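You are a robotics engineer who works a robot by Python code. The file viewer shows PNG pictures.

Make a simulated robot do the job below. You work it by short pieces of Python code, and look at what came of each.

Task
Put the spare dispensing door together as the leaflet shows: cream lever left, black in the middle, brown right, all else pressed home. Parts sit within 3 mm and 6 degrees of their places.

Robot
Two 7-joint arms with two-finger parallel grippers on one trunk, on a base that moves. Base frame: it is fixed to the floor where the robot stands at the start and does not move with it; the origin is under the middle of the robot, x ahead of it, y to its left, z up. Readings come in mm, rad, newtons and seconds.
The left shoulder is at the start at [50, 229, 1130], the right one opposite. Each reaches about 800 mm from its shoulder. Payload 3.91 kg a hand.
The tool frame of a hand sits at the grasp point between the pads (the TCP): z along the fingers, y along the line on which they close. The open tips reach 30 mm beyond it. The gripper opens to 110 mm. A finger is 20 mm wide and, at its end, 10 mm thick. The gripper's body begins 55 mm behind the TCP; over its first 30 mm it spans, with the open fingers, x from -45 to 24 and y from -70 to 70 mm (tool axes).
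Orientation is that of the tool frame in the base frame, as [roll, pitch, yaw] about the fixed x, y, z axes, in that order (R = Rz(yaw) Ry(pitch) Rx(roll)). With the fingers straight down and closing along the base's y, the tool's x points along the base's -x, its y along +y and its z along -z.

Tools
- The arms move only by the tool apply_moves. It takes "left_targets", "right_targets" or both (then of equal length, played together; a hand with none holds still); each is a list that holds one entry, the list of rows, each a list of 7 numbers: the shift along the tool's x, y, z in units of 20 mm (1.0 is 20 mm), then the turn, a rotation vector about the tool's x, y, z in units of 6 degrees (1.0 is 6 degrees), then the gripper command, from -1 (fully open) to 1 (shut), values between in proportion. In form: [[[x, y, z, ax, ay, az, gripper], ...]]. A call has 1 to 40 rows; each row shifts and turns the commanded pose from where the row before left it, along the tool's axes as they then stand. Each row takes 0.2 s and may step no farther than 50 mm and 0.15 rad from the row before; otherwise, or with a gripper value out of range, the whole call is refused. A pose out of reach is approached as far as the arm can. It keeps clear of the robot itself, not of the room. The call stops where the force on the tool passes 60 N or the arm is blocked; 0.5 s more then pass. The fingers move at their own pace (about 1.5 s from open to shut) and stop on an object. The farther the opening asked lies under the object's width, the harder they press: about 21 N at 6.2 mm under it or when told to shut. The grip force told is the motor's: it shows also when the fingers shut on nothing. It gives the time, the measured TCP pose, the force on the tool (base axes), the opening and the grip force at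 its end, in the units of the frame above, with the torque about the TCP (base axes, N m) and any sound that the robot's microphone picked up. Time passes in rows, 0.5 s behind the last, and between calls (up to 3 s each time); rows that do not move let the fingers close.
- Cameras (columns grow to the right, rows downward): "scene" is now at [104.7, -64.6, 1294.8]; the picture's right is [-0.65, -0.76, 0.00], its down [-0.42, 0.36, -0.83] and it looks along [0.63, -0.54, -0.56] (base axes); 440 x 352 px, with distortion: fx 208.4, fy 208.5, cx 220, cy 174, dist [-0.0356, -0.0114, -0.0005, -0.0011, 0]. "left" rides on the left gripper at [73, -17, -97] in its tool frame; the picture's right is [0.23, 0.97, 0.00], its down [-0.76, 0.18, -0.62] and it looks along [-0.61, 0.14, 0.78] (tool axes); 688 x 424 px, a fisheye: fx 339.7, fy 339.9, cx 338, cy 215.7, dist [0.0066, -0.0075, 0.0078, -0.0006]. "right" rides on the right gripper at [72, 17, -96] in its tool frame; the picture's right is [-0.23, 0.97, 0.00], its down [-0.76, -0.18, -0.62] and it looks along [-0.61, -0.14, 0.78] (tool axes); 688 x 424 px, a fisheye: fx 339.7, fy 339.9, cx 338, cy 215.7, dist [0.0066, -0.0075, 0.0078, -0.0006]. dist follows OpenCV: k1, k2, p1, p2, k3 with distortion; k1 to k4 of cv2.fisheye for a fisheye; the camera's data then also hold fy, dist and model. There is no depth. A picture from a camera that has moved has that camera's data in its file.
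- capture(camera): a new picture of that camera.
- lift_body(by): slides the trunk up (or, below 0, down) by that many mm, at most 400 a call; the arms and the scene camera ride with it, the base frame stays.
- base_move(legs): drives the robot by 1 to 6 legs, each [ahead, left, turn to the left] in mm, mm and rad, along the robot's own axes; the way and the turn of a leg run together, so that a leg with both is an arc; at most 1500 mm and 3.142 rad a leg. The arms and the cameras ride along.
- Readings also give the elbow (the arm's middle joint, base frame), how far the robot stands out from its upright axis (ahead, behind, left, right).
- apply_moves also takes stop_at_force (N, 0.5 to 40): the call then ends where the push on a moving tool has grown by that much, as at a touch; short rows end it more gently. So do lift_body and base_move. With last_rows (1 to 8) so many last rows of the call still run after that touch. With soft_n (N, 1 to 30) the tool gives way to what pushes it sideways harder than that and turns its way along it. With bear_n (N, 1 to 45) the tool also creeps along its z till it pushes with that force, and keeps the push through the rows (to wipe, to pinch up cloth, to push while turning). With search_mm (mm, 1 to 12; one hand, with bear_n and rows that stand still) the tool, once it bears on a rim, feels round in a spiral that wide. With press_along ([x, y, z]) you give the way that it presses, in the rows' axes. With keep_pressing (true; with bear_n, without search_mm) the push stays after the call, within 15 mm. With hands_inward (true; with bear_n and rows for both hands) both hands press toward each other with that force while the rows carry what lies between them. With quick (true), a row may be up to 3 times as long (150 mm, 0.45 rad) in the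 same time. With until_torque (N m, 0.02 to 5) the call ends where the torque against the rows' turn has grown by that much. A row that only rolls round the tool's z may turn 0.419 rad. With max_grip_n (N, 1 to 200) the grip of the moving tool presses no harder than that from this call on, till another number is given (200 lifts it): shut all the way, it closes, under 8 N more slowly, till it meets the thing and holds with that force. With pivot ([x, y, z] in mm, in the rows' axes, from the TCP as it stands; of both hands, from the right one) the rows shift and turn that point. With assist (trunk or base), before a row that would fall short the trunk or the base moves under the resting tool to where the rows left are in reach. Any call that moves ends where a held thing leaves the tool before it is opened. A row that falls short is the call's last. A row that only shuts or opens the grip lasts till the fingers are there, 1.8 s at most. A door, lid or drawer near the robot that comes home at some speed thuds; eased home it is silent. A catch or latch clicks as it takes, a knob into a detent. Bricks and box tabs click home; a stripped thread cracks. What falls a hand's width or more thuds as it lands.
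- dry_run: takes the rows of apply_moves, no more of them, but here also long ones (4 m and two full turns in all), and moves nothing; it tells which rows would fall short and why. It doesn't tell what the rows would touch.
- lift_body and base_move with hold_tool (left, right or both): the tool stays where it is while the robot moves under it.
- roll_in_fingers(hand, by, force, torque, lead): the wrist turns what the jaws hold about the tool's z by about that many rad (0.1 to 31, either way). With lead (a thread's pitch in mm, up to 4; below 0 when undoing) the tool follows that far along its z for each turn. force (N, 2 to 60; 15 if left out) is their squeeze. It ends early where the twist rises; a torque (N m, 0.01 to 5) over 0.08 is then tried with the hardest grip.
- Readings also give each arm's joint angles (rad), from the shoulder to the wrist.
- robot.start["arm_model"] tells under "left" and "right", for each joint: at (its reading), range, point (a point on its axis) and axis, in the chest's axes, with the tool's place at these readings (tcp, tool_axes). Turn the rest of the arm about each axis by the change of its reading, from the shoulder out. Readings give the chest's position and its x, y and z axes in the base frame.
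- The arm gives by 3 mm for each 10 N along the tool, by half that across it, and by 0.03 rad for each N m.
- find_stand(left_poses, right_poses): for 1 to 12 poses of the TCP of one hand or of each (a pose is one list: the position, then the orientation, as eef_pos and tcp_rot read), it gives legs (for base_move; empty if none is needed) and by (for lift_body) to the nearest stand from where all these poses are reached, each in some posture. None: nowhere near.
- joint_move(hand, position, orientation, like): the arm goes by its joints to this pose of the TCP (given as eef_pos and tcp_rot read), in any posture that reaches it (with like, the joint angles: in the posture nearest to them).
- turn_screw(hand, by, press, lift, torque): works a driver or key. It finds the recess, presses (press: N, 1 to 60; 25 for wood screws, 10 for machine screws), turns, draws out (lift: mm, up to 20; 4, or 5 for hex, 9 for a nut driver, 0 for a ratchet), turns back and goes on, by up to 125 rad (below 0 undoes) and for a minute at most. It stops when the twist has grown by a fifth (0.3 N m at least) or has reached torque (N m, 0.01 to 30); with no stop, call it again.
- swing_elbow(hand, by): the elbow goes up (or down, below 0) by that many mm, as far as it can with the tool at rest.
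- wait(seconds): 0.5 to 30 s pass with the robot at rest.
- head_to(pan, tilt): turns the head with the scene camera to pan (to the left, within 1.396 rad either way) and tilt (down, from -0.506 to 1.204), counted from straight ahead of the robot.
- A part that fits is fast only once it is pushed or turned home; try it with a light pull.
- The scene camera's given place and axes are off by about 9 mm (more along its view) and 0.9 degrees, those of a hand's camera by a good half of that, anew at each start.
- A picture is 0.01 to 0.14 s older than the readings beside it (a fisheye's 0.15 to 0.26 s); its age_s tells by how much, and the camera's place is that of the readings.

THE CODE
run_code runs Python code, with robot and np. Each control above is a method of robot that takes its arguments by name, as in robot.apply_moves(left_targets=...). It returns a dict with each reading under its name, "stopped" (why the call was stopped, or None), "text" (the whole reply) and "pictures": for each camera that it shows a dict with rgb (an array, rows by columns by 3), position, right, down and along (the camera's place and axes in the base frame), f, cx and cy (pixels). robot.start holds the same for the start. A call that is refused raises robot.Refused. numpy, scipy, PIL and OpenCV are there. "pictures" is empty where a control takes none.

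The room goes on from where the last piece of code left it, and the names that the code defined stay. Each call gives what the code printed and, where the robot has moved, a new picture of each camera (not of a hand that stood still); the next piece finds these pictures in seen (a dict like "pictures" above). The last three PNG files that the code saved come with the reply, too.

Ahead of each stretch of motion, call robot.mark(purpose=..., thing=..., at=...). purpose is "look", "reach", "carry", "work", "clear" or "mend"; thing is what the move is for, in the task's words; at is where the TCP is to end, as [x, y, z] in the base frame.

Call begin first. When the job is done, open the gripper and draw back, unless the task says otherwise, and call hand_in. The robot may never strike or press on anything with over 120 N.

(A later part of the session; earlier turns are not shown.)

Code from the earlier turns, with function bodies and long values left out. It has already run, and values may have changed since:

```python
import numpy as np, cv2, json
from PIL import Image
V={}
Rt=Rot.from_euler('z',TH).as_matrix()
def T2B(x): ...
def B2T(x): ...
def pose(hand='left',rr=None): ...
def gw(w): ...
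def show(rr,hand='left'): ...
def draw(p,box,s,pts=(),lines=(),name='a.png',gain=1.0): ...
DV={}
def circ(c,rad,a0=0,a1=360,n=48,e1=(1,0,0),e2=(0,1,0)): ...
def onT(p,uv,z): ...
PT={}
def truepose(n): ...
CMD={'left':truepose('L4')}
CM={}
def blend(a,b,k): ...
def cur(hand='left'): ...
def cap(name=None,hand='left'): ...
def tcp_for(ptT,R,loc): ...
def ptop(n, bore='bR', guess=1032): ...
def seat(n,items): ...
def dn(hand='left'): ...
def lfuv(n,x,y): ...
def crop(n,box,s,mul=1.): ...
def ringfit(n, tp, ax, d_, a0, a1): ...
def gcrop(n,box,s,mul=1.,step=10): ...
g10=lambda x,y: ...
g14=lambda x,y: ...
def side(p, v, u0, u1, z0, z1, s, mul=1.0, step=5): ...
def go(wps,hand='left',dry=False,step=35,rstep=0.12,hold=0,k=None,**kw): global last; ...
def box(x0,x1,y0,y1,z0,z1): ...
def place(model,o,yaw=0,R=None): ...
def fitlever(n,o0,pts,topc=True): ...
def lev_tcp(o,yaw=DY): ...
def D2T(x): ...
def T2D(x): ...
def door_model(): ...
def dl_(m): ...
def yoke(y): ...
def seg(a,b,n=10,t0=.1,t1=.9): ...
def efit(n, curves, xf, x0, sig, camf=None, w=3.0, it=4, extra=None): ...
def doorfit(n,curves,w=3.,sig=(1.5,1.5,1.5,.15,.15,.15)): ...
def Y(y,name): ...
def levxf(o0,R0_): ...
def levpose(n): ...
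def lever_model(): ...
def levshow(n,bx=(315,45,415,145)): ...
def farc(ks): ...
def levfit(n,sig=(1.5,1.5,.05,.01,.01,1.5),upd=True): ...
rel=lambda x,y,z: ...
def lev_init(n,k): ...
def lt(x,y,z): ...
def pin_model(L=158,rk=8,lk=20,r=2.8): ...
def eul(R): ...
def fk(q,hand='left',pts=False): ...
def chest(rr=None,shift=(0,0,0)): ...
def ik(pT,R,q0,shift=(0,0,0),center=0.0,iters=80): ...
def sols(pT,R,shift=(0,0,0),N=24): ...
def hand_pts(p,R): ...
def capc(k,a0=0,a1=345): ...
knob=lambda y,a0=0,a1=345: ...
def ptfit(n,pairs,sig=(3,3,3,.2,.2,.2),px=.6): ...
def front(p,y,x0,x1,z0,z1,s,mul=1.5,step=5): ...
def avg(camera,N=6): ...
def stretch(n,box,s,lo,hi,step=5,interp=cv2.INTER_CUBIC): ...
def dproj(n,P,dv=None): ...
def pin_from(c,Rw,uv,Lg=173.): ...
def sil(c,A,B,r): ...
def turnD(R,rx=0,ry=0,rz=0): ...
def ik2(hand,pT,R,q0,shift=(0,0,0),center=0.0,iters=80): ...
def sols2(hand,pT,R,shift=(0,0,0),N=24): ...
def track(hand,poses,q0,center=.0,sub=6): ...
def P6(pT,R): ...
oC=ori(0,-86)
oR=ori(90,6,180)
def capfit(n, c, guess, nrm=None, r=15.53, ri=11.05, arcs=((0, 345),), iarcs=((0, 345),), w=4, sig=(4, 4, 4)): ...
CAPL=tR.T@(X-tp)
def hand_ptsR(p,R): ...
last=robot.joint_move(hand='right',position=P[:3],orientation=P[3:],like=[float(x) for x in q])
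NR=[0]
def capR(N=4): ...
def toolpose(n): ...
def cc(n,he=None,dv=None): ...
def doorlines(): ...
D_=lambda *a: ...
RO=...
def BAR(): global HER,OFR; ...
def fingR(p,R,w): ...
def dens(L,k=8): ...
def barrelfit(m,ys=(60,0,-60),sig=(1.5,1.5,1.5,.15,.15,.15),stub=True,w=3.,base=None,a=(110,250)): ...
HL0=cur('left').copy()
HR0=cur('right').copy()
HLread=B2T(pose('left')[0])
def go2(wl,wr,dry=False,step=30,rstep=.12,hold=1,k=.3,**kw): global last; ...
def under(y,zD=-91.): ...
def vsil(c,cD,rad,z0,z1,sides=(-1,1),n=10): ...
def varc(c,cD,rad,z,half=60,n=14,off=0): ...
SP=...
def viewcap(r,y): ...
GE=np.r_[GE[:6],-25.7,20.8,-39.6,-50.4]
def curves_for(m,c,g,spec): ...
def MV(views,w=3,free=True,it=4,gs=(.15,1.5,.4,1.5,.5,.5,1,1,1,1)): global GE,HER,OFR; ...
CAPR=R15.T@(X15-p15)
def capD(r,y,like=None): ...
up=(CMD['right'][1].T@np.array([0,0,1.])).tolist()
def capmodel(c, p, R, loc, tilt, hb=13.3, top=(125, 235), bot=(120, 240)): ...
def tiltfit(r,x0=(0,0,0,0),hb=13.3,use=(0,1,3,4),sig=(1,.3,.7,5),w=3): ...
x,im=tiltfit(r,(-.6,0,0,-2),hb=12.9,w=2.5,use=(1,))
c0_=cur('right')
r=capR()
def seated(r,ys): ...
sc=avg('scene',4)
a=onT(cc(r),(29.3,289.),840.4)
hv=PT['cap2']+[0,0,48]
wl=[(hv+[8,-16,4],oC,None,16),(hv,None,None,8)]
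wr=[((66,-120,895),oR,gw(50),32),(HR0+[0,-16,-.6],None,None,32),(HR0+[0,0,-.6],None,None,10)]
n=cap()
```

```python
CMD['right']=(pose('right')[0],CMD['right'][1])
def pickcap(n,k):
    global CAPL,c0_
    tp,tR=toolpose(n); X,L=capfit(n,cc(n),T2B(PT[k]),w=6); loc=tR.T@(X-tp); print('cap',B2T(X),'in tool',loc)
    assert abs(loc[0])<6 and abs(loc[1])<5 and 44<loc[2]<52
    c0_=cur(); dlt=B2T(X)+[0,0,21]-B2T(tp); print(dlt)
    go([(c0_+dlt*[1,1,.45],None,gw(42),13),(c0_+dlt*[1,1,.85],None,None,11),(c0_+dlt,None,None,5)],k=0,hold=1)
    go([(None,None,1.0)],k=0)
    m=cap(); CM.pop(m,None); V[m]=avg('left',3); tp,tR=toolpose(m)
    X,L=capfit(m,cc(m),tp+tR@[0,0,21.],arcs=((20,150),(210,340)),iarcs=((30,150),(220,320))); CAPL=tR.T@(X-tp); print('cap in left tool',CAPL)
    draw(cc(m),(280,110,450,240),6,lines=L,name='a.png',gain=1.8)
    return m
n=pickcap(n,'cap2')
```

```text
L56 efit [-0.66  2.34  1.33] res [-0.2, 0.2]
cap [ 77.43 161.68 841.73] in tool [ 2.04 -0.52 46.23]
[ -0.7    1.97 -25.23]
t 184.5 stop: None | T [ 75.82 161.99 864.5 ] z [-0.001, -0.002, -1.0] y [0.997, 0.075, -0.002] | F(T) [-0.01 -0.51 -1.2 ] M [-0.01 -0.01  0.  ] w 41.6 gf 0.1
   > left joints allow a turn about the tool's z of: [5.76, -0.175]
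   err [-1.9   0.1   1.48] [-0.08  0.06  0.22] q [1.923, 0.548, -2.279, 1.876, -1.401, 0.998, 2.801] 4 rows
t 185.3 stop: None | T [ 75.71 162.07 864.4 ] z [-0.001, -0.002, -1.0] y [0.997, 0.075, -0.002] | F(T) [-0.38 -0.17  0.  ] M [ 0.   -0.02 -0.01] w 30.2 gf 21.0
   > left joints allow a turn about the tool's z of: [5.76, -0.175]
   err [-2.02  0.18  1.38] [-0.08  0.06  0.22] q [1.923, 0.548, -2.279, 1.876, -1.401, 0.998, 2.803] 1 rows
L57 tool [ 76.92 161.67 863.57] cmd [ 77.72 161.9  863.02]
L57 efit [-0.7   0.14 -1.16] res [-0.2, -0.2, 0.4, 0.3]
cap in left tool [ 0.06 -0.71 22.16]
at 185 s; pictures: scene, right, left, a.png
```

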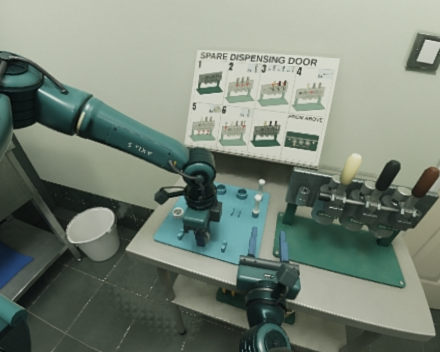

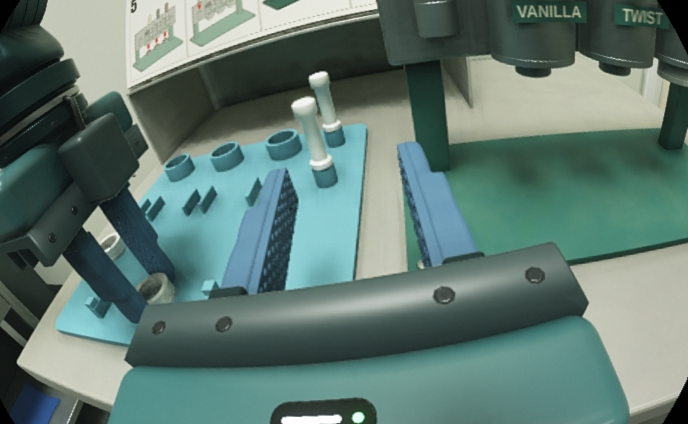

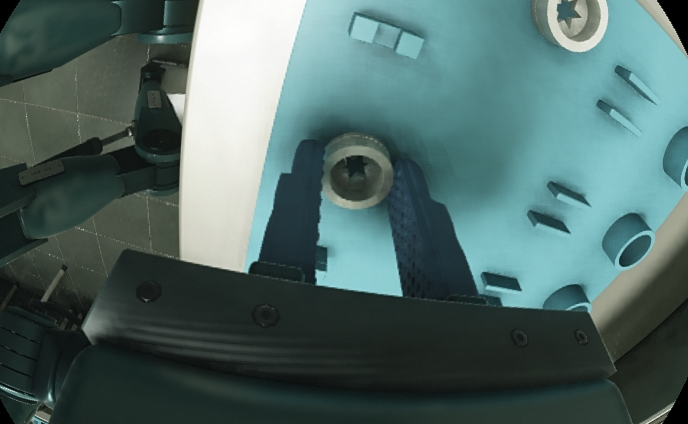

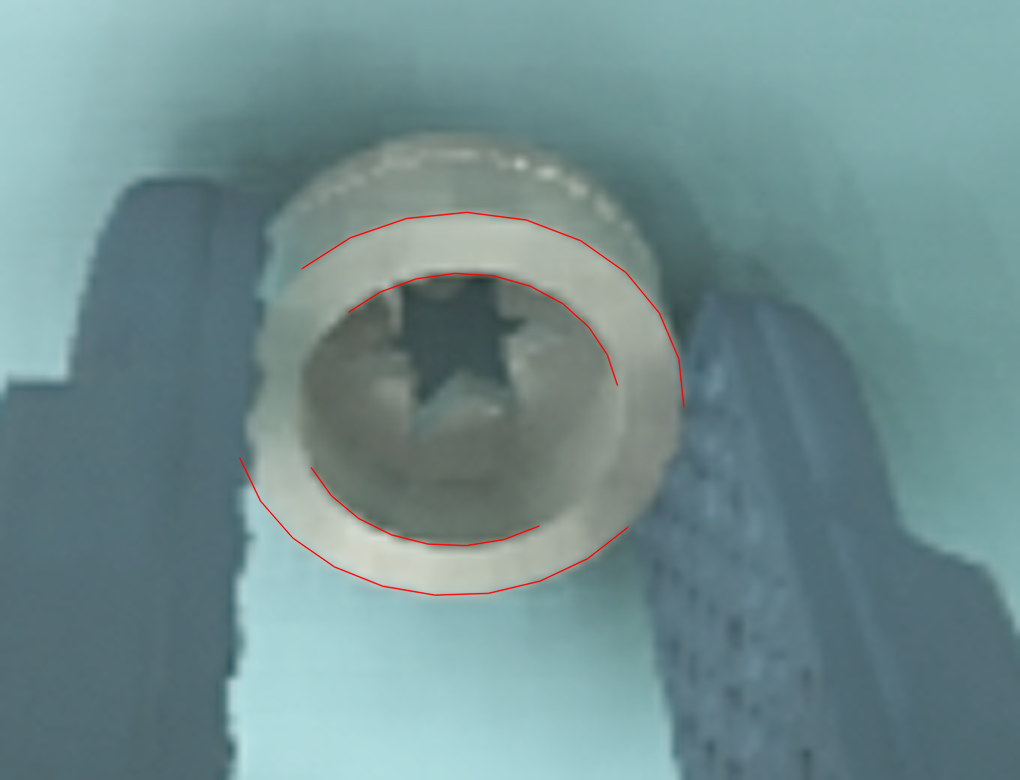

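```python
def fitHO(r):
    SP[r]=[('arc',60,(20,-52)),('arc',60,(20,52)),('stub',60,(68,0)),('sil',60,(1,-56,-72)),('arc',0,(20,-52)),('arc',0,(20,52)),('lab',60,'blr'),('lab',0,'bl')]
    RO[r]=[]; DV[r]=OFR.copy(); MV([r],free=False,w=5,it=5); p,R=truepose(r); print(r,'right true',B2T(p)); return p,R
p15,R15=fitHO('R15'); r=capR(); pR_,RR_=fitHO(r); show(last,'right')
CMD['right']=(pose('right')[0],CMD['right'][1])
def handover_target(pR_):
    return HL0+(B2T(pR_)-B2T(p15))+[0,0,.9]-Rt.T@oC@(CAPL-np.array([.86,-.56,20.49]))*[0,1,.7]
tg=handover_target(pR_); print(tg,HL0,HLread)
c0_=cur()
robot.mark(purpose='carry',thing='cap',at=T2B(tg).tolist())
wps=[(c0_+[0,0,22],None,None,12),(c0_+[2,-22,66],None,None,26),((84,85,964),None,None,32),(tg+[0,22,42],None,None,30),(tg+[0,3,30],None,None,22),(tg+[0,0,10],None,None,11),(tg,None,None,5.1)]
go(wps,dry=True); go(wps,k=0,hold=2)
n=cap(); CM.pop(n,None); V[n]=avg('left',3); r=capR(); DV[r]=DV['R%d'%(NR[0]-2)].copy()
Image.fromarray(np.hstack([gcrop('R14',(280,110,430,230),5,1.6),gcrop(r,(280,110,430,230),5,1.6)])).save('a.png')
Image.fromarray(np.hstack([gcrop('L55',(280,70,430,250),5,1.3),gcrop(n,(280,70,430,250),5,1.3)])).save('b.png')
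```

```text
R15 [ 0.07 -0.07  0.17  0.05  0.12 -0.05] [-0.0, -0.1, 0.1, 0.2, -0.1, -0.0, 0.1, -0.2, 0.0, 0.1, -0.1]
R15 right true [ 64.35   6.92 893.37]
R23 tool [ 66.23   5.72 894.9 ] cmd [ 65.68   6.06 897.2 ]
R23 [ 0.77 -0.22  0.54  0.03  0.09 -0.11] [0.0, -0.1, 0.1, 0.1, -0.1, -0.1, 0.1, -0.1, -0.1, 0.0, 0.0]
R23 right true [ 63.58   6.26 895.61]
t 185.3 stop: None | T [ 65.9    5.39 895.  ] z [0.995, 0.101, -0.002] y [0.101, -0.995, 0.003] | F(T) [-0.27  0.36 -0.5 ] M [ 0.01 -0.01 -0.04] w 50.4 gf 0.2
   > left joints allow a turn about the tool's z of: [5.76, -0.175]
[ 85.43   7.51 931.88] [ 86.2    7.36 927.58] [ 86.46   9.13 926.8 ]
15 rows; every row is in reach
t 188.8 stop: None | T [ 84.74   4.65 930.7 ] z [-0.002, -0.0, -1.0] y [0.997, 0.075, -0.002] | F(T) [-0.05  0.3   1.  ] M [-0.01  0.04  0.02] w 30.2 gf 20.9
   > left joints allow a turn about the tool's z of: [5.934, -0.524]
   err [-0.69 -2.86 -1.18] [0.03 0.07 0.22] q [1.95, 0.141, -2.061, 1.614, -1.176, 1.152, 2.927] 17 rows
L58 tool [ 85.64   6.02 931.49] cmd [ 85.43   7.51 931.88]
R24 tool [ 66.24   5.72 895.  ] cmd [ 65.9    5.39 895.  ]
at 189 s; pictures: scene, left, a.png, b.png
```

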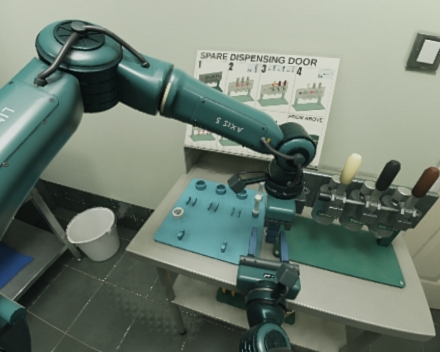

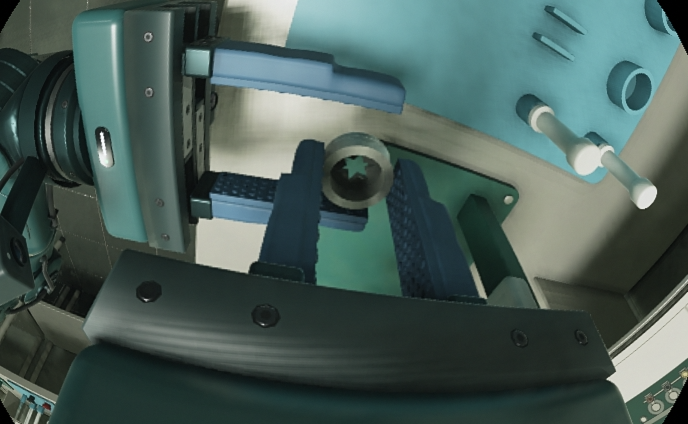

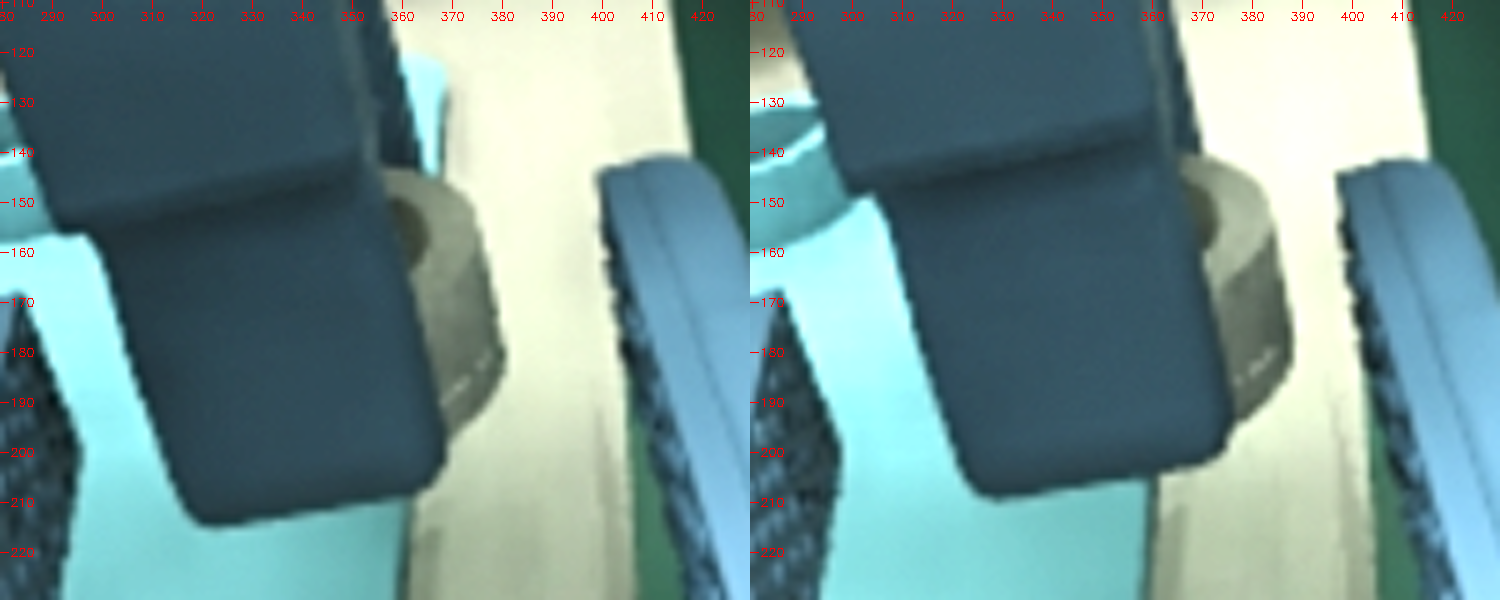

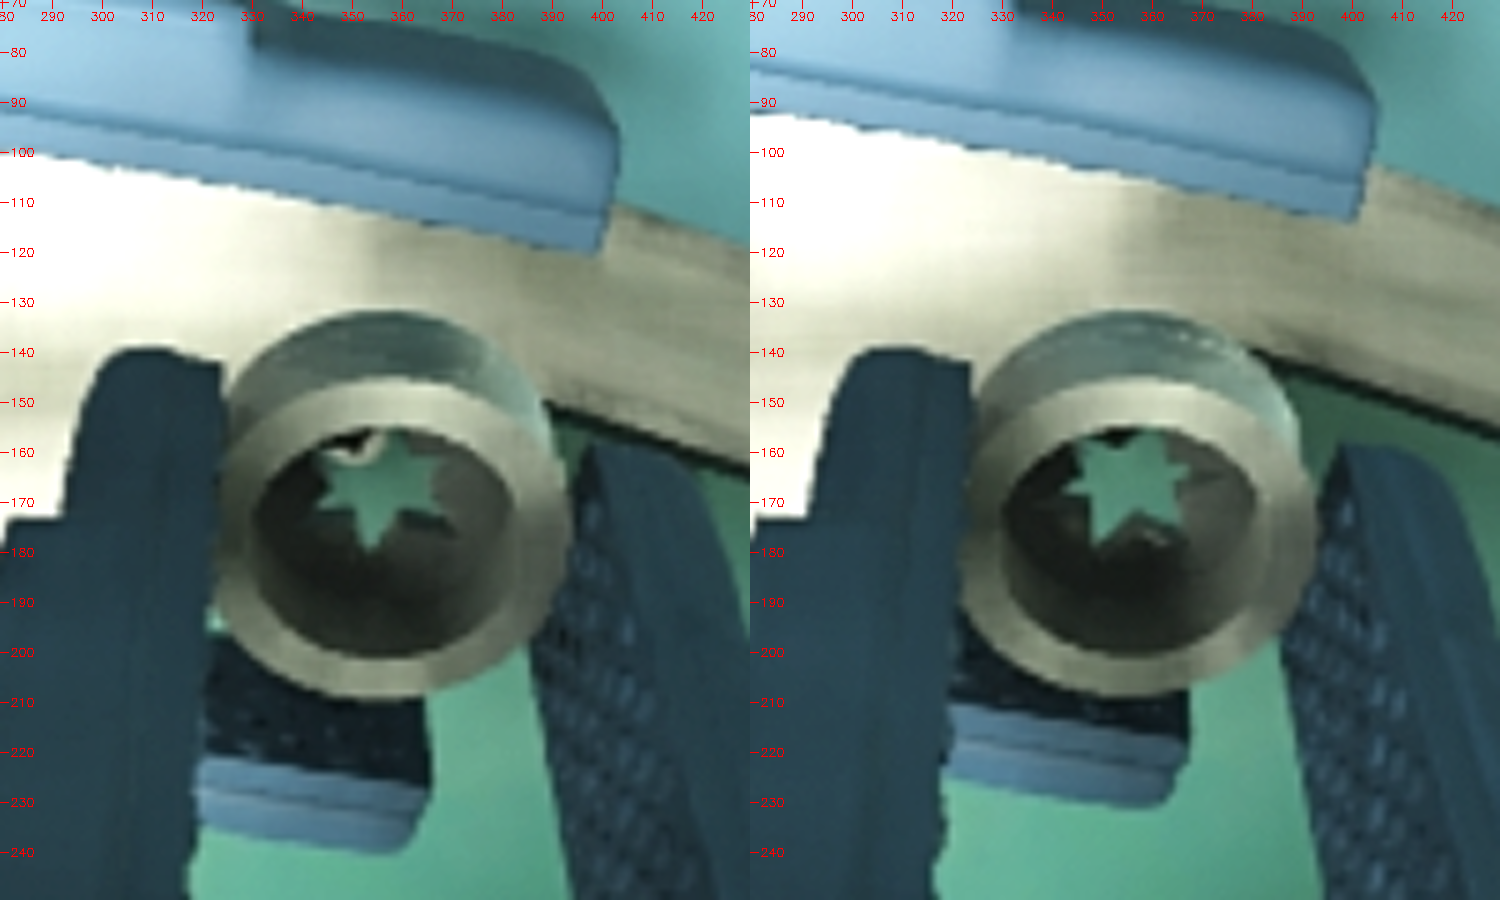

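```python
c0_=cur(); go([(c0_+[.3,2.8,.7],None,None,1.6)],k=0,hold=1)
r=capR(); n=cap(); CM.pop(n,None)
Image.fromarray(np.hstack([gcrop('R14',(280,110,430,230),5,1.6),gcrop(r,(280,110,430,230),5,1.6)])).save('a.png')
Image.fromarray(np.hstack([gcrop('L55',(280,70,430,250),5,1.3),gcrop(n,(280,70,430,250),5,1.3)])).save('b.png')
```

```text
t 189.6 stop: None | T [ 85.45   7.42 932.1 ] z [-0.001, -0.002, -1.0] y [0.997, 0.075, -0.002] | F(T) [-0.1  -0.02  1.  ] M [-0.   -0.03  0.03] w 30.2 gf 21.4
   > left joints allow a turn about the tool's z of: [5.934, -0.524]
   err [-0.28 -2.89 -0.48] [-0.08  0.06  0.22] q [1.951, 0.15, -2.061, 1.62, -1.176, 1.152, 2.922] 3 rows
R25 tool [ 66.24   5.73 894.95] cmd [ 65.9    5.39 895.  ]
L59 tool [ 86.12   8.72 932.7 ] cmd [ 85.73  10.31 932.58]
at 190 s; pictures: scene, a.png, b.png
```

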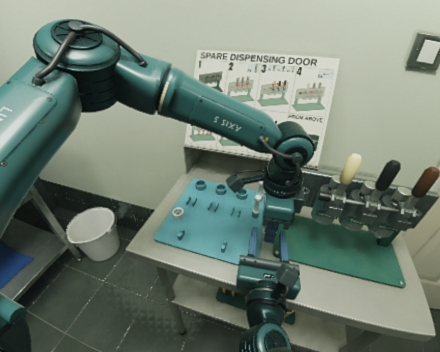

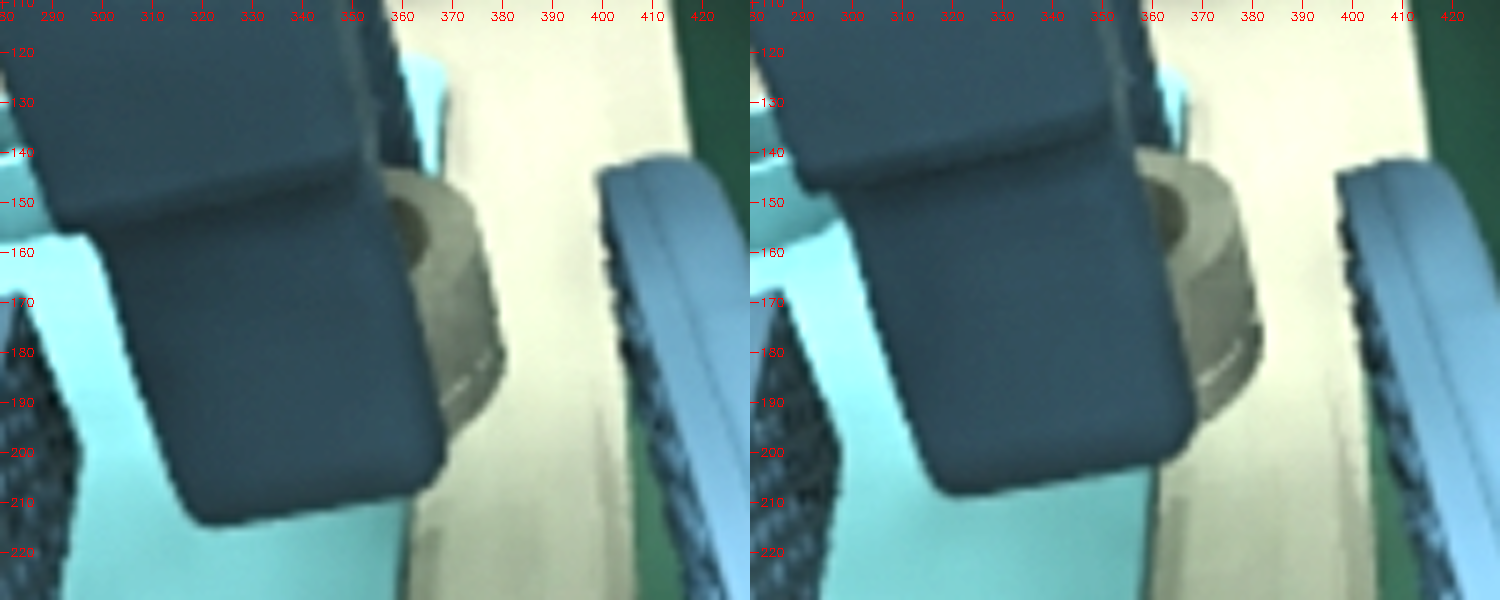

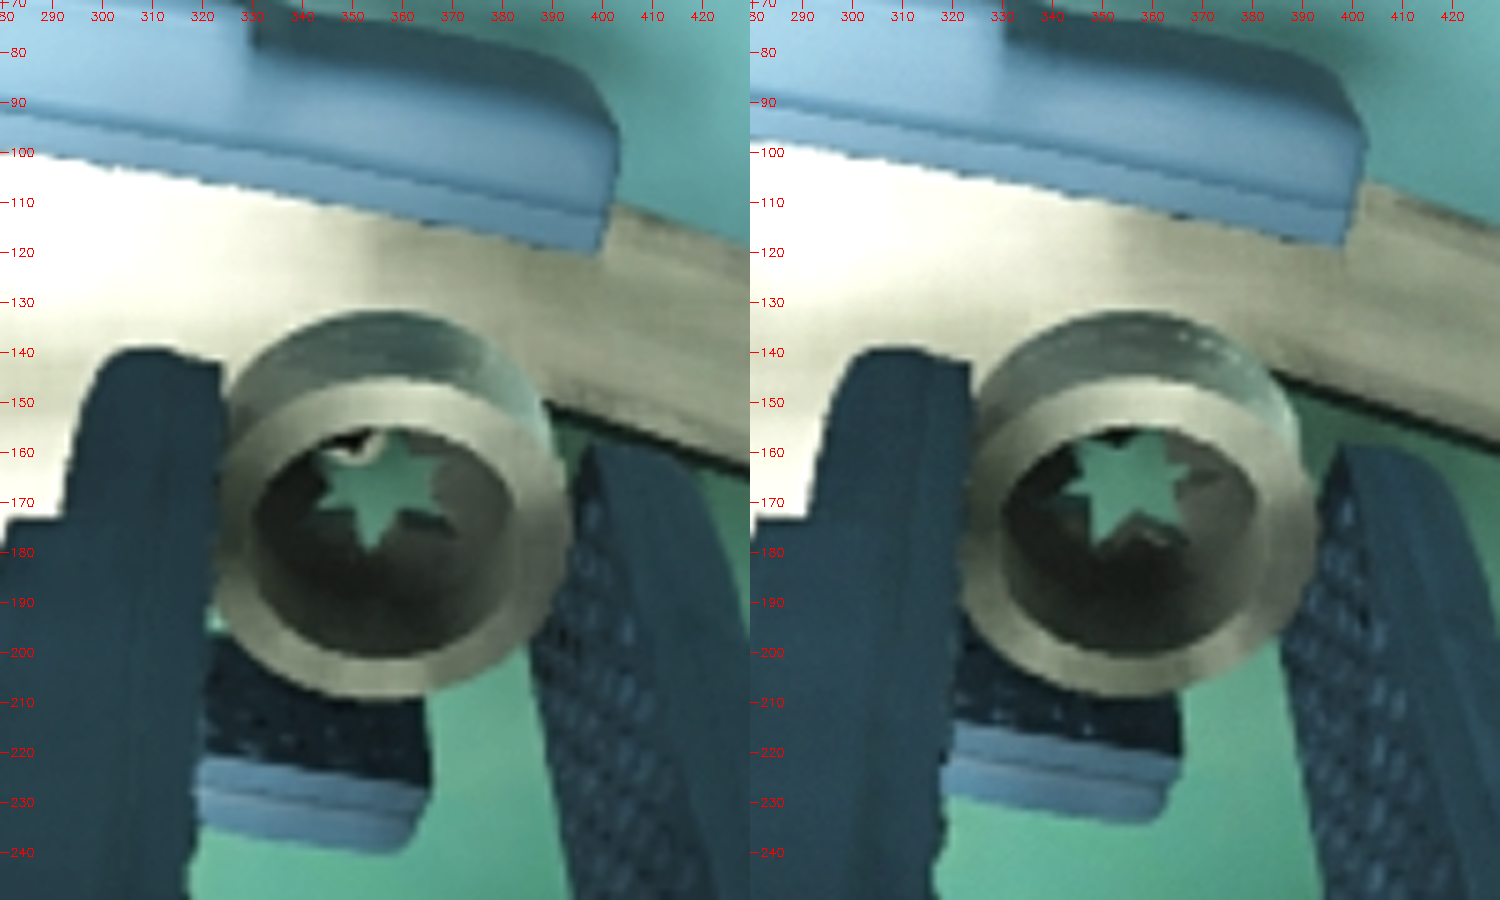

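```python
def takeover():
    global CAPR,c0_
    robot.mark(purpose='reach',thing='cap',at=CMD['right'][0].tolist())
    go([(None,None,1.0)],hand='right',k=0); show(last,'left')
    assert 27<last['right_gripper_width']<32
    c0_=cur()
    robot.mark(purpose='clear',thing='cap',at=T2B(c0_+[2,6,36]).tolist())
    go([(None,None,gw(44)),(c0_+[0,0,16],None,None,8),(c0_+[2,6,36],None,None,14)],k=.3)
    r=capR(); DV[r]=OFR.copy(); p,R=truepose(r)
    X,L=capfit(r,cc(r),p+R@[13.5,0,20.5]); CAPR=R.T@(X-p); print('cap in right tool',CAPR)
    x,im=tiltfit(r,hb=12.9,w=2.5,sig=(.1,.1,.1,5))
    draw(cc(r),(250,80,450,240),5,lines=dens(fingR(p,R,31))+L,name='c.png',gain=1.2)
    assert 11.5<CAPR[0]<16 and 16<CAPR[2]<25
    return r
r=takeover()
CMD['right']=(pose('right')[0],CMD['right'][1])
tg=under(0,-89.5)+[.3,0,0]; print(tg)
hv=PT['cap3']+[0,0,48]
wr=[((80,-50,890),oR,None),((104,-125,884),None,None),(tg+[-12,4,-11],None,None,22),(tg+[-1,0,-8],None,None,12),(tg,None,None,2.8)]
wl=[((105,120,950),oC,gw(44),30),(hv+[-6,-24,20],None,None,30),(hv+[0,0,6],None,None,15),(hv,None,None,6)]
robot.mark(purpose='carry',thing='cap',at=T2B(tg).tolist())
go2(wl,wr,dry=True); go2(wl,wr,hold=2,k=0)
r=capR(); d0=capD(r,0); viewcap(r,0)
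```

```text
t 190.4 stop: None | T [ 65.78   3.84 894.9 ] z [0.995, 0.098, 0.004] y [0.098, -0.995, -0.0] | F(T) [ 0.12 -2.32  0.1 ] M [ 0.03  0.05 -0.05] w 29.4 gf 20.9
   > right joints allow a turn about the tool's z of: [0.0, -5.061]
   err [-0.12 -1.55 -0.1 ] [ 0.09 -0.23 -0.24] q [0.08, 0.215, -1.023, 2.011, 1.937, 1.019, 1.23] 1 rows
t 190.4 stop: None | T [ 85.36   7.91 932.  ] z [-0.002, 0.002, -1.0] y [0.997, 0.075, -0.002] | F(T) [ 0.17  1.86 -0.3 ] M [ 0.07 -0.03 -0.01] w 30.2 gf 21.0
   > right joints allow a turn about the tool's z of: [0.0, -5.061]
t 192.1 stop: None | T [ 86.4   15.62 968.4 ] z [-0.002, 0.002, -1.0] y [0.997, 0.073, -0.002] | F(T) [ 0.68  0.73 -0.1 ] M [-0.    0.02 -0.02] w 44.0 gf 0.1
   > left joints allow a turn about the tool's z of: [5.934, -0.524]
   err [-1.33 -0.68 -0.18] [0.14 0.07 0.1 ] q [2.012, 0.188, -2.023, 1.63, -1.129, 1.218, 2.894] 5 rows
R26 tool [ 67.57   6.48 894.22] cmd [ 65.9    5.39 895.  ]
R26 efit [1.04 0.07 0.3 ] res [-0.1, 0.2]
cap in right tool [13.78 -0.16 21.53]
R26 shift in tool [-0.04  0.06  0.01] tilt 0.7 centre D [-65.68 171.38 -90.48] cost 24.2
[ 131.87 -165.09  895.93]
13 rows [12, 12] every row is in reach
t 195.0 stop: None | T [135.56 260.48 887.8 ] z [-0.002, 0.002, -1.0] y [0.997, 0.073, -0.002] | F(T) [ 0.18 -0.98 -0.3 ] M [ 0.01 -0.02  0.01] w 44.0 gf 0.0
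   > left joints allow a turn about the tool's z of: [5.411, -0.698]
   > right joints allow a turn about the tool's z of: [2.618, -5.236]
   err [ 1.3  -1.36 -0.6 ] [0.11 0.1  0.19] q [1.89, 0.756, -2.201, 1.658, -1.356, 1.159, 2.416]
t 195.0 stop: None | T [ 132.32 -165.79  895.2 ] z [0.995, 0.103, 0.006] y [0.103, -0.995, -0.001] | F(T) [ 0.92 -0.04  0.  ] M [0.01 0.02 0.  ] w 29.2 gf 20.7
   > left joints allow a turn about the tool's z of: [5.411, -0.698]
   > right joints allow a turn about the tool's z of: [2.618, -5.236]
   err [ 0.45 -0.7  -0.73] [ 0.11 -0.31 -0.06] q [0.086, 0.688, -0.719, 2.093, 2.206, 0.773, 1.466]
R27 tool [ 133.16 -165.63  894.8 ] cmd [ 131.87 -165.09  895.93]
R27 [-0.15 -0.52 -0.33 -0.11 -0.4   0.04] [0.1, 0.0, 0.2, -0.7, -0.0, -0.0, 0.1, -0.1, -0.1, 0.2, -0.1, -0.0, 0.0, 0.1, -0.1, 0.1, 0.0, 0.0, -0.0]
cap top in D, less the stub axis [  1.02  -0.61 -90.06]
at 195 s; pictures: scene, right, left, c.png, b.png, a.png
```

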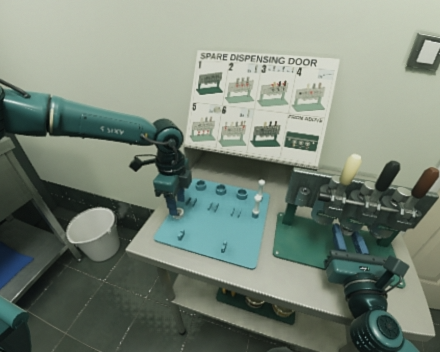

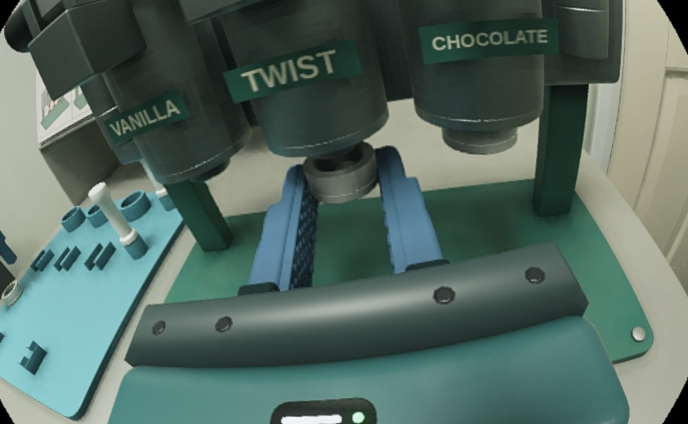

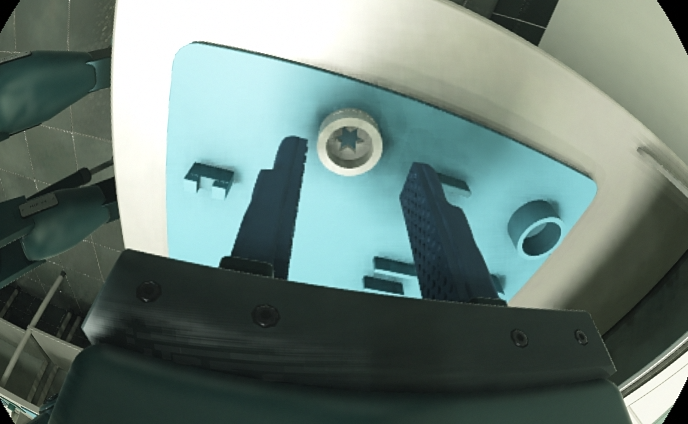

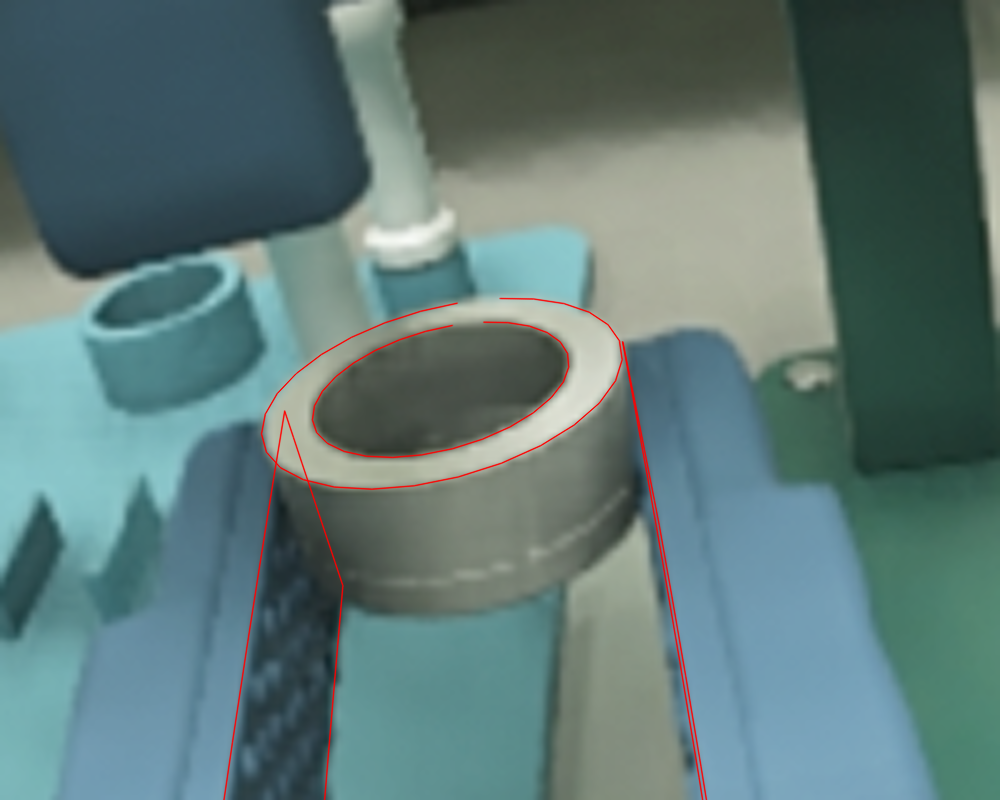

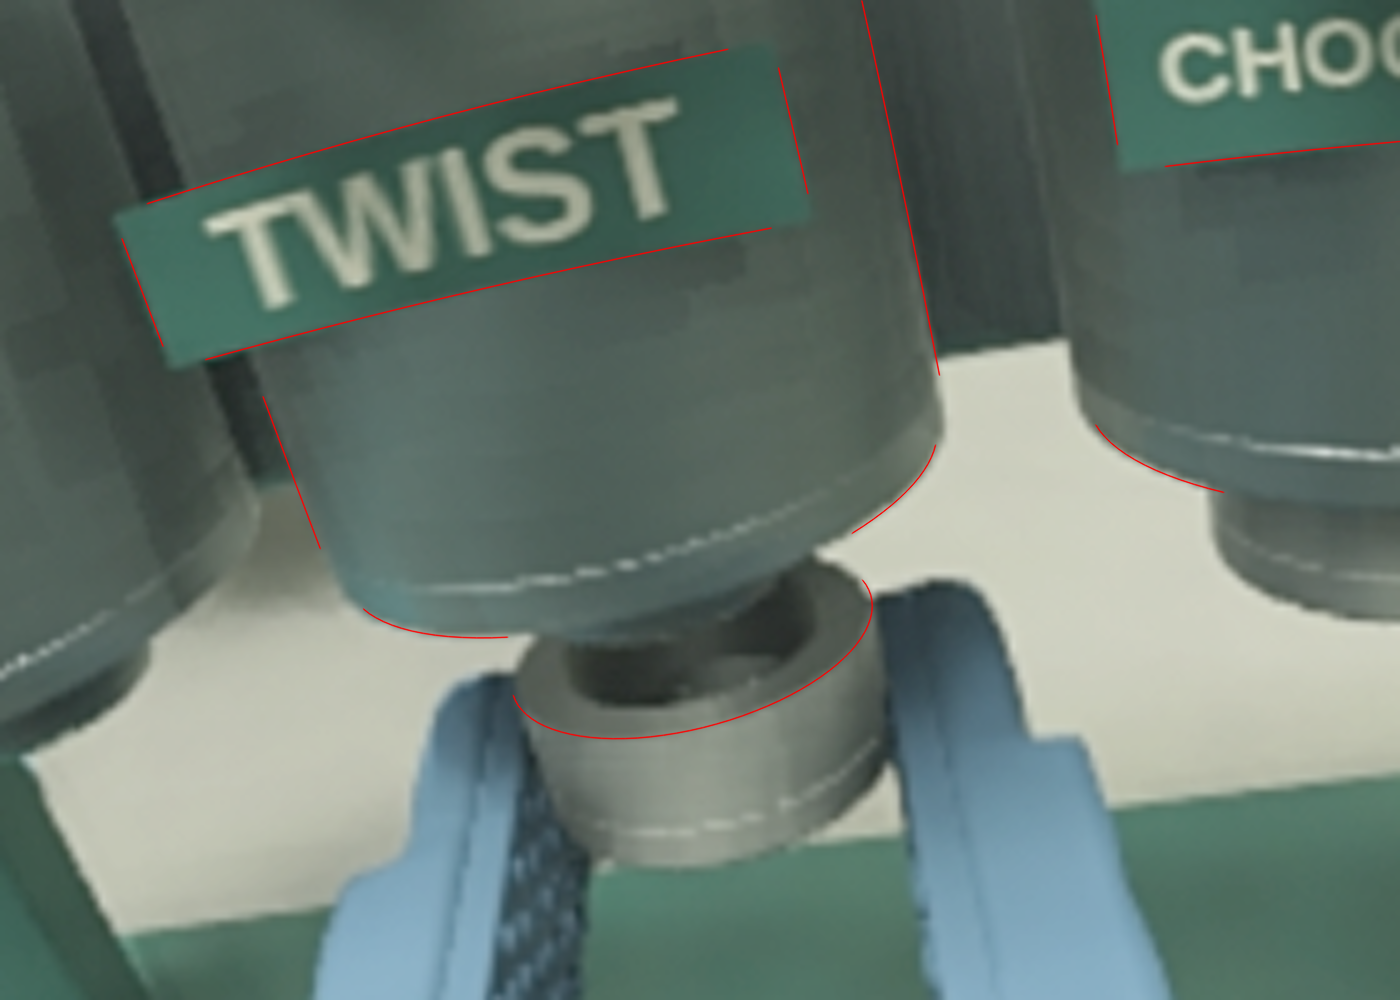

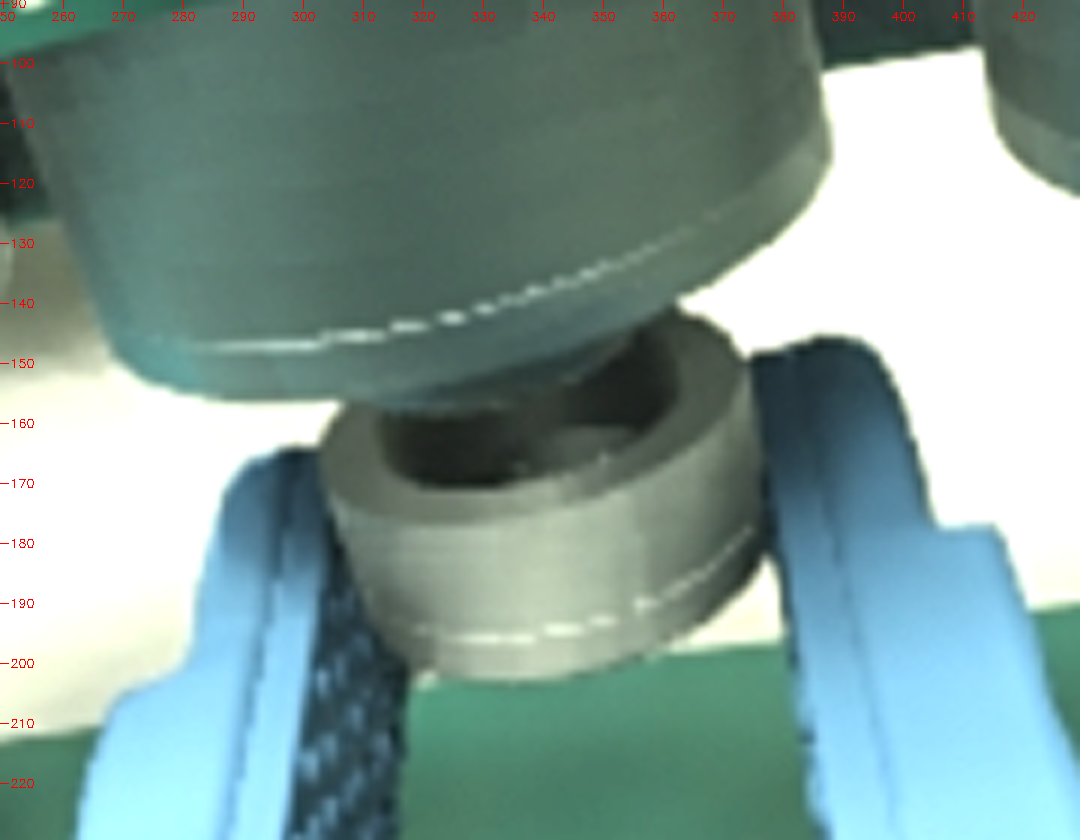

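```python
c0_=cur('right')
robot.mark(purpose='work',thing='cap',at=T2B(rel(-1,.6,15)).tolist())
go([(rel(-1.2,.6,3.6),None,None,1.4)],hand='right',k=0,hold=2)
r=capR(); d0=capD(r,0,'R27'); viewcap(r,0)
```

```text
t 196.1 stop: None | T [ 131.67 -164.99  899.7 ] z [0.995, 0.101, 0.007] y [0.101, -0.995, -0.002] | F(T) [ 0.55 -0.21 -0.1 ] M [0.   0.04 0.02] w 29.2 gf 20.8
   > right joints allow a turn about the tool's z of: [2.618, -5.236]
   err [ 0.99 -0.51  0.17] [ 0.14 -0.36 -0.18] q [0.087, 0.691, -0.719, 2.108, 2.222, 0.784, 1.449] 5 rows
R28 tool [ 131.64 -164.88  899.29] cmd [ 130.67 -164.48  899.53]
R28 [ 0.15 -0.57 -0.5  -0.09 -0.43  0.07] [0.2, -0.1, 0.2, -0.6, 0.1, -0.2, 0.2, -0.2, -0.2, -0.1, 0.0, -0.0, 0.1, 0.1, -0.0, 0.0, -0.1, -0.0, -0.0]
cap top in D, less the stub axis [ -0.22   0.12 -85.71]
at 196 s; pictures: scene, right, b.png, a.png
```

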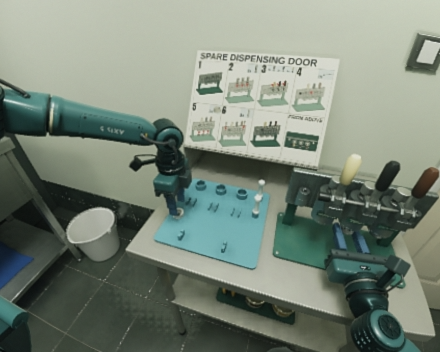

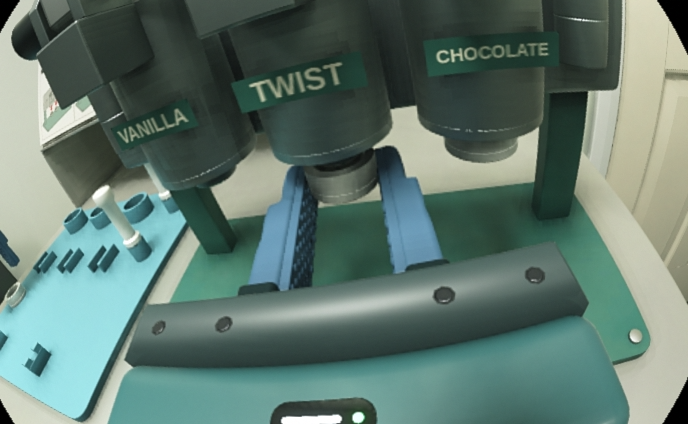

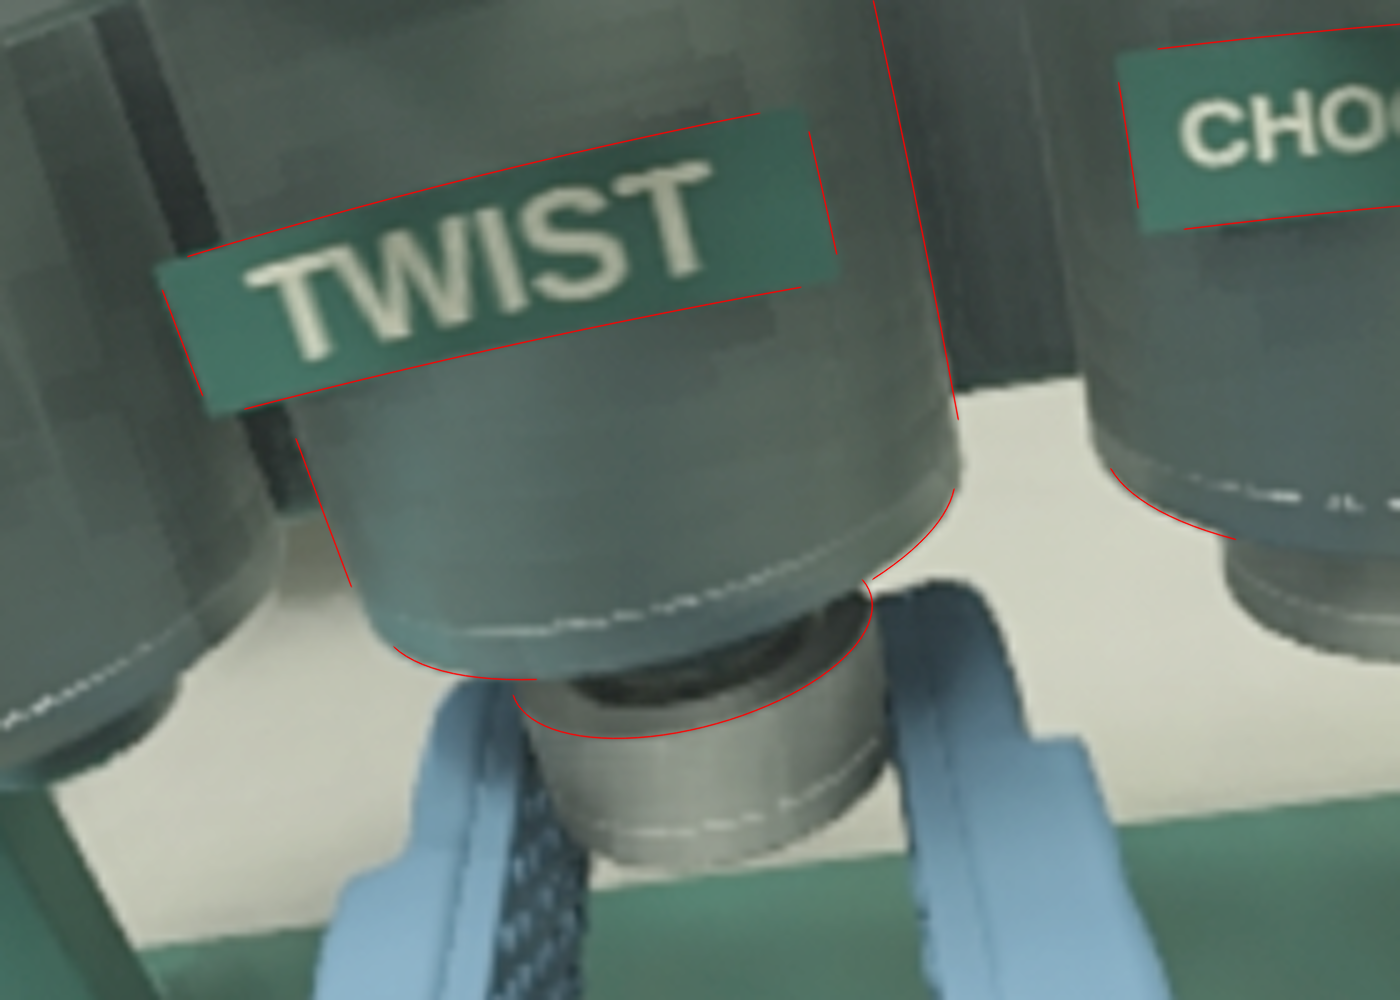

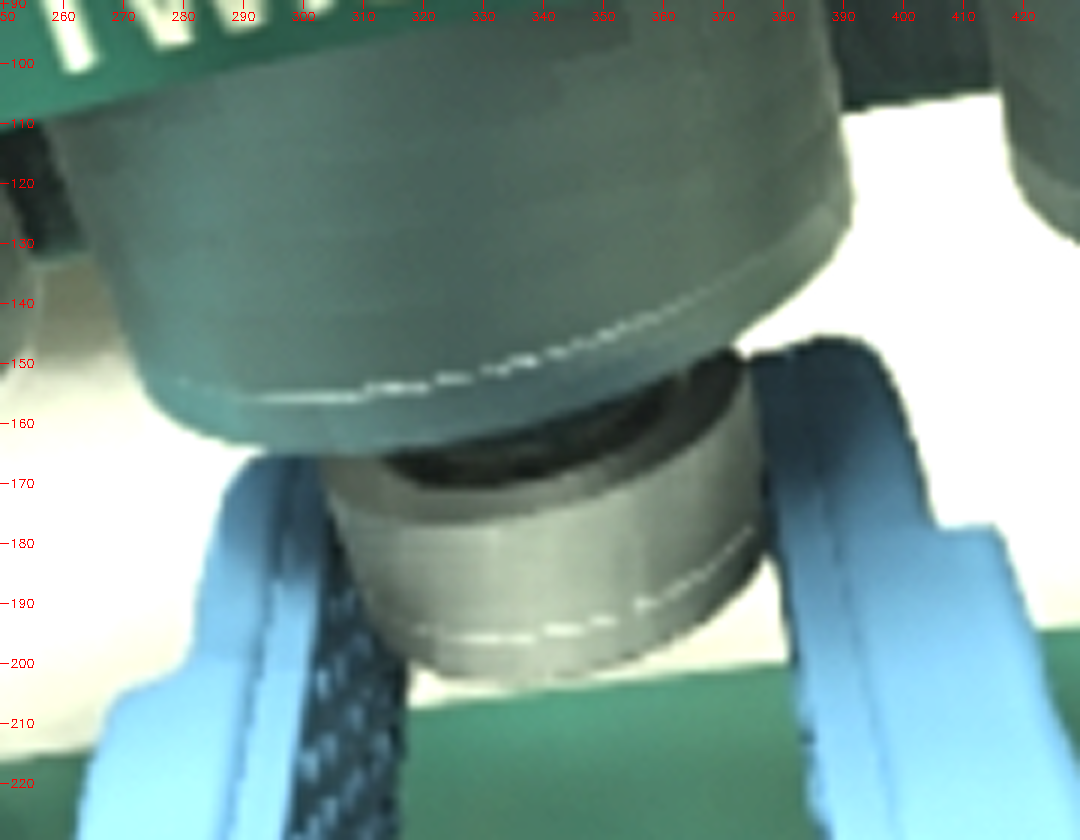

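```python
def pushcap(y,dx=0,dy=0):
    global c0_
    c0_=cur('right'); lk='R%d'%(NR[0]-1)
    go([(rel(dx,dy,1.),None,None,1.),(rel(dx,dy,5.5),None,None,.75)],hand='right',k=0,stop_at_force=4)
    r=capR(3); d=capD(r,y,lk); x,im=tiltfit(r,hb=12.9,w=2.5,use=(1,),sig=(.5,.2,.3,3))
    if d[2]<-82.8 or np.hypot(d[0],d[1])>.9: viewcap(r,y); return False
    up=(CMD['right'][1].T@np.array([0,0,1.])).tolist()
    go([(None,None,None)],hand='right',k=0,hold=7,bear_n=14,press_along=up)
    r2=capR(3); d=capD(r2,y,r); x,im=tiltfit(r2,hb=12.9,w=2.5,use=(1,),sig=(.5,.2,.3,3)); viewcap(r2,y); return True
print(pushcap(0,.1,0))
```

```text
t 198.0 stop: None | T [ 130.89 -164.63  902.6 ] z [0.995, 0.102, 0.004] y [0.102, -0.995, -0.002] | F(T) [ 0.14 -0.79 -2.4 ] M [0.02 0.   0.  ] w 29.2 gf 21.2
   > right joints allow a turn about the tool's z of: [2.618, -5.236]
   err [ 0.11 -0.15 -2.43] [ 0.13 -0.24 -0.12] q [0.093, 0.695, -0.717, 2.117, 2.238, 0.789, 1.436] 8 rows
R29 tool [ 131.54 -165.45  901.61] cmd [ 130.77 -164.48  905.03]
R29 [ 0.55 -0.25 -0.04 -0.11 -0.62  0.06] [0.2, 0.1, 0.1, -0.5, 0.1, -0.1, 0.1, -0.1, -0.0, 0.1, -0.2, 0.0, 0.0, 0.1, -0.2, 0.0, -0.1, 0.2, -0.1]
cap top in D, less the stub axis [ -0.01  -0.06 -82.9 ]
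R29 shift in tool [-0.27 -0.04 -0.06] tilt -2.9 centre D [ -0.08  -0.1  -83.17] cost 2.6
False
at 198 s; pictures: scene, right, b.png, a.png
```

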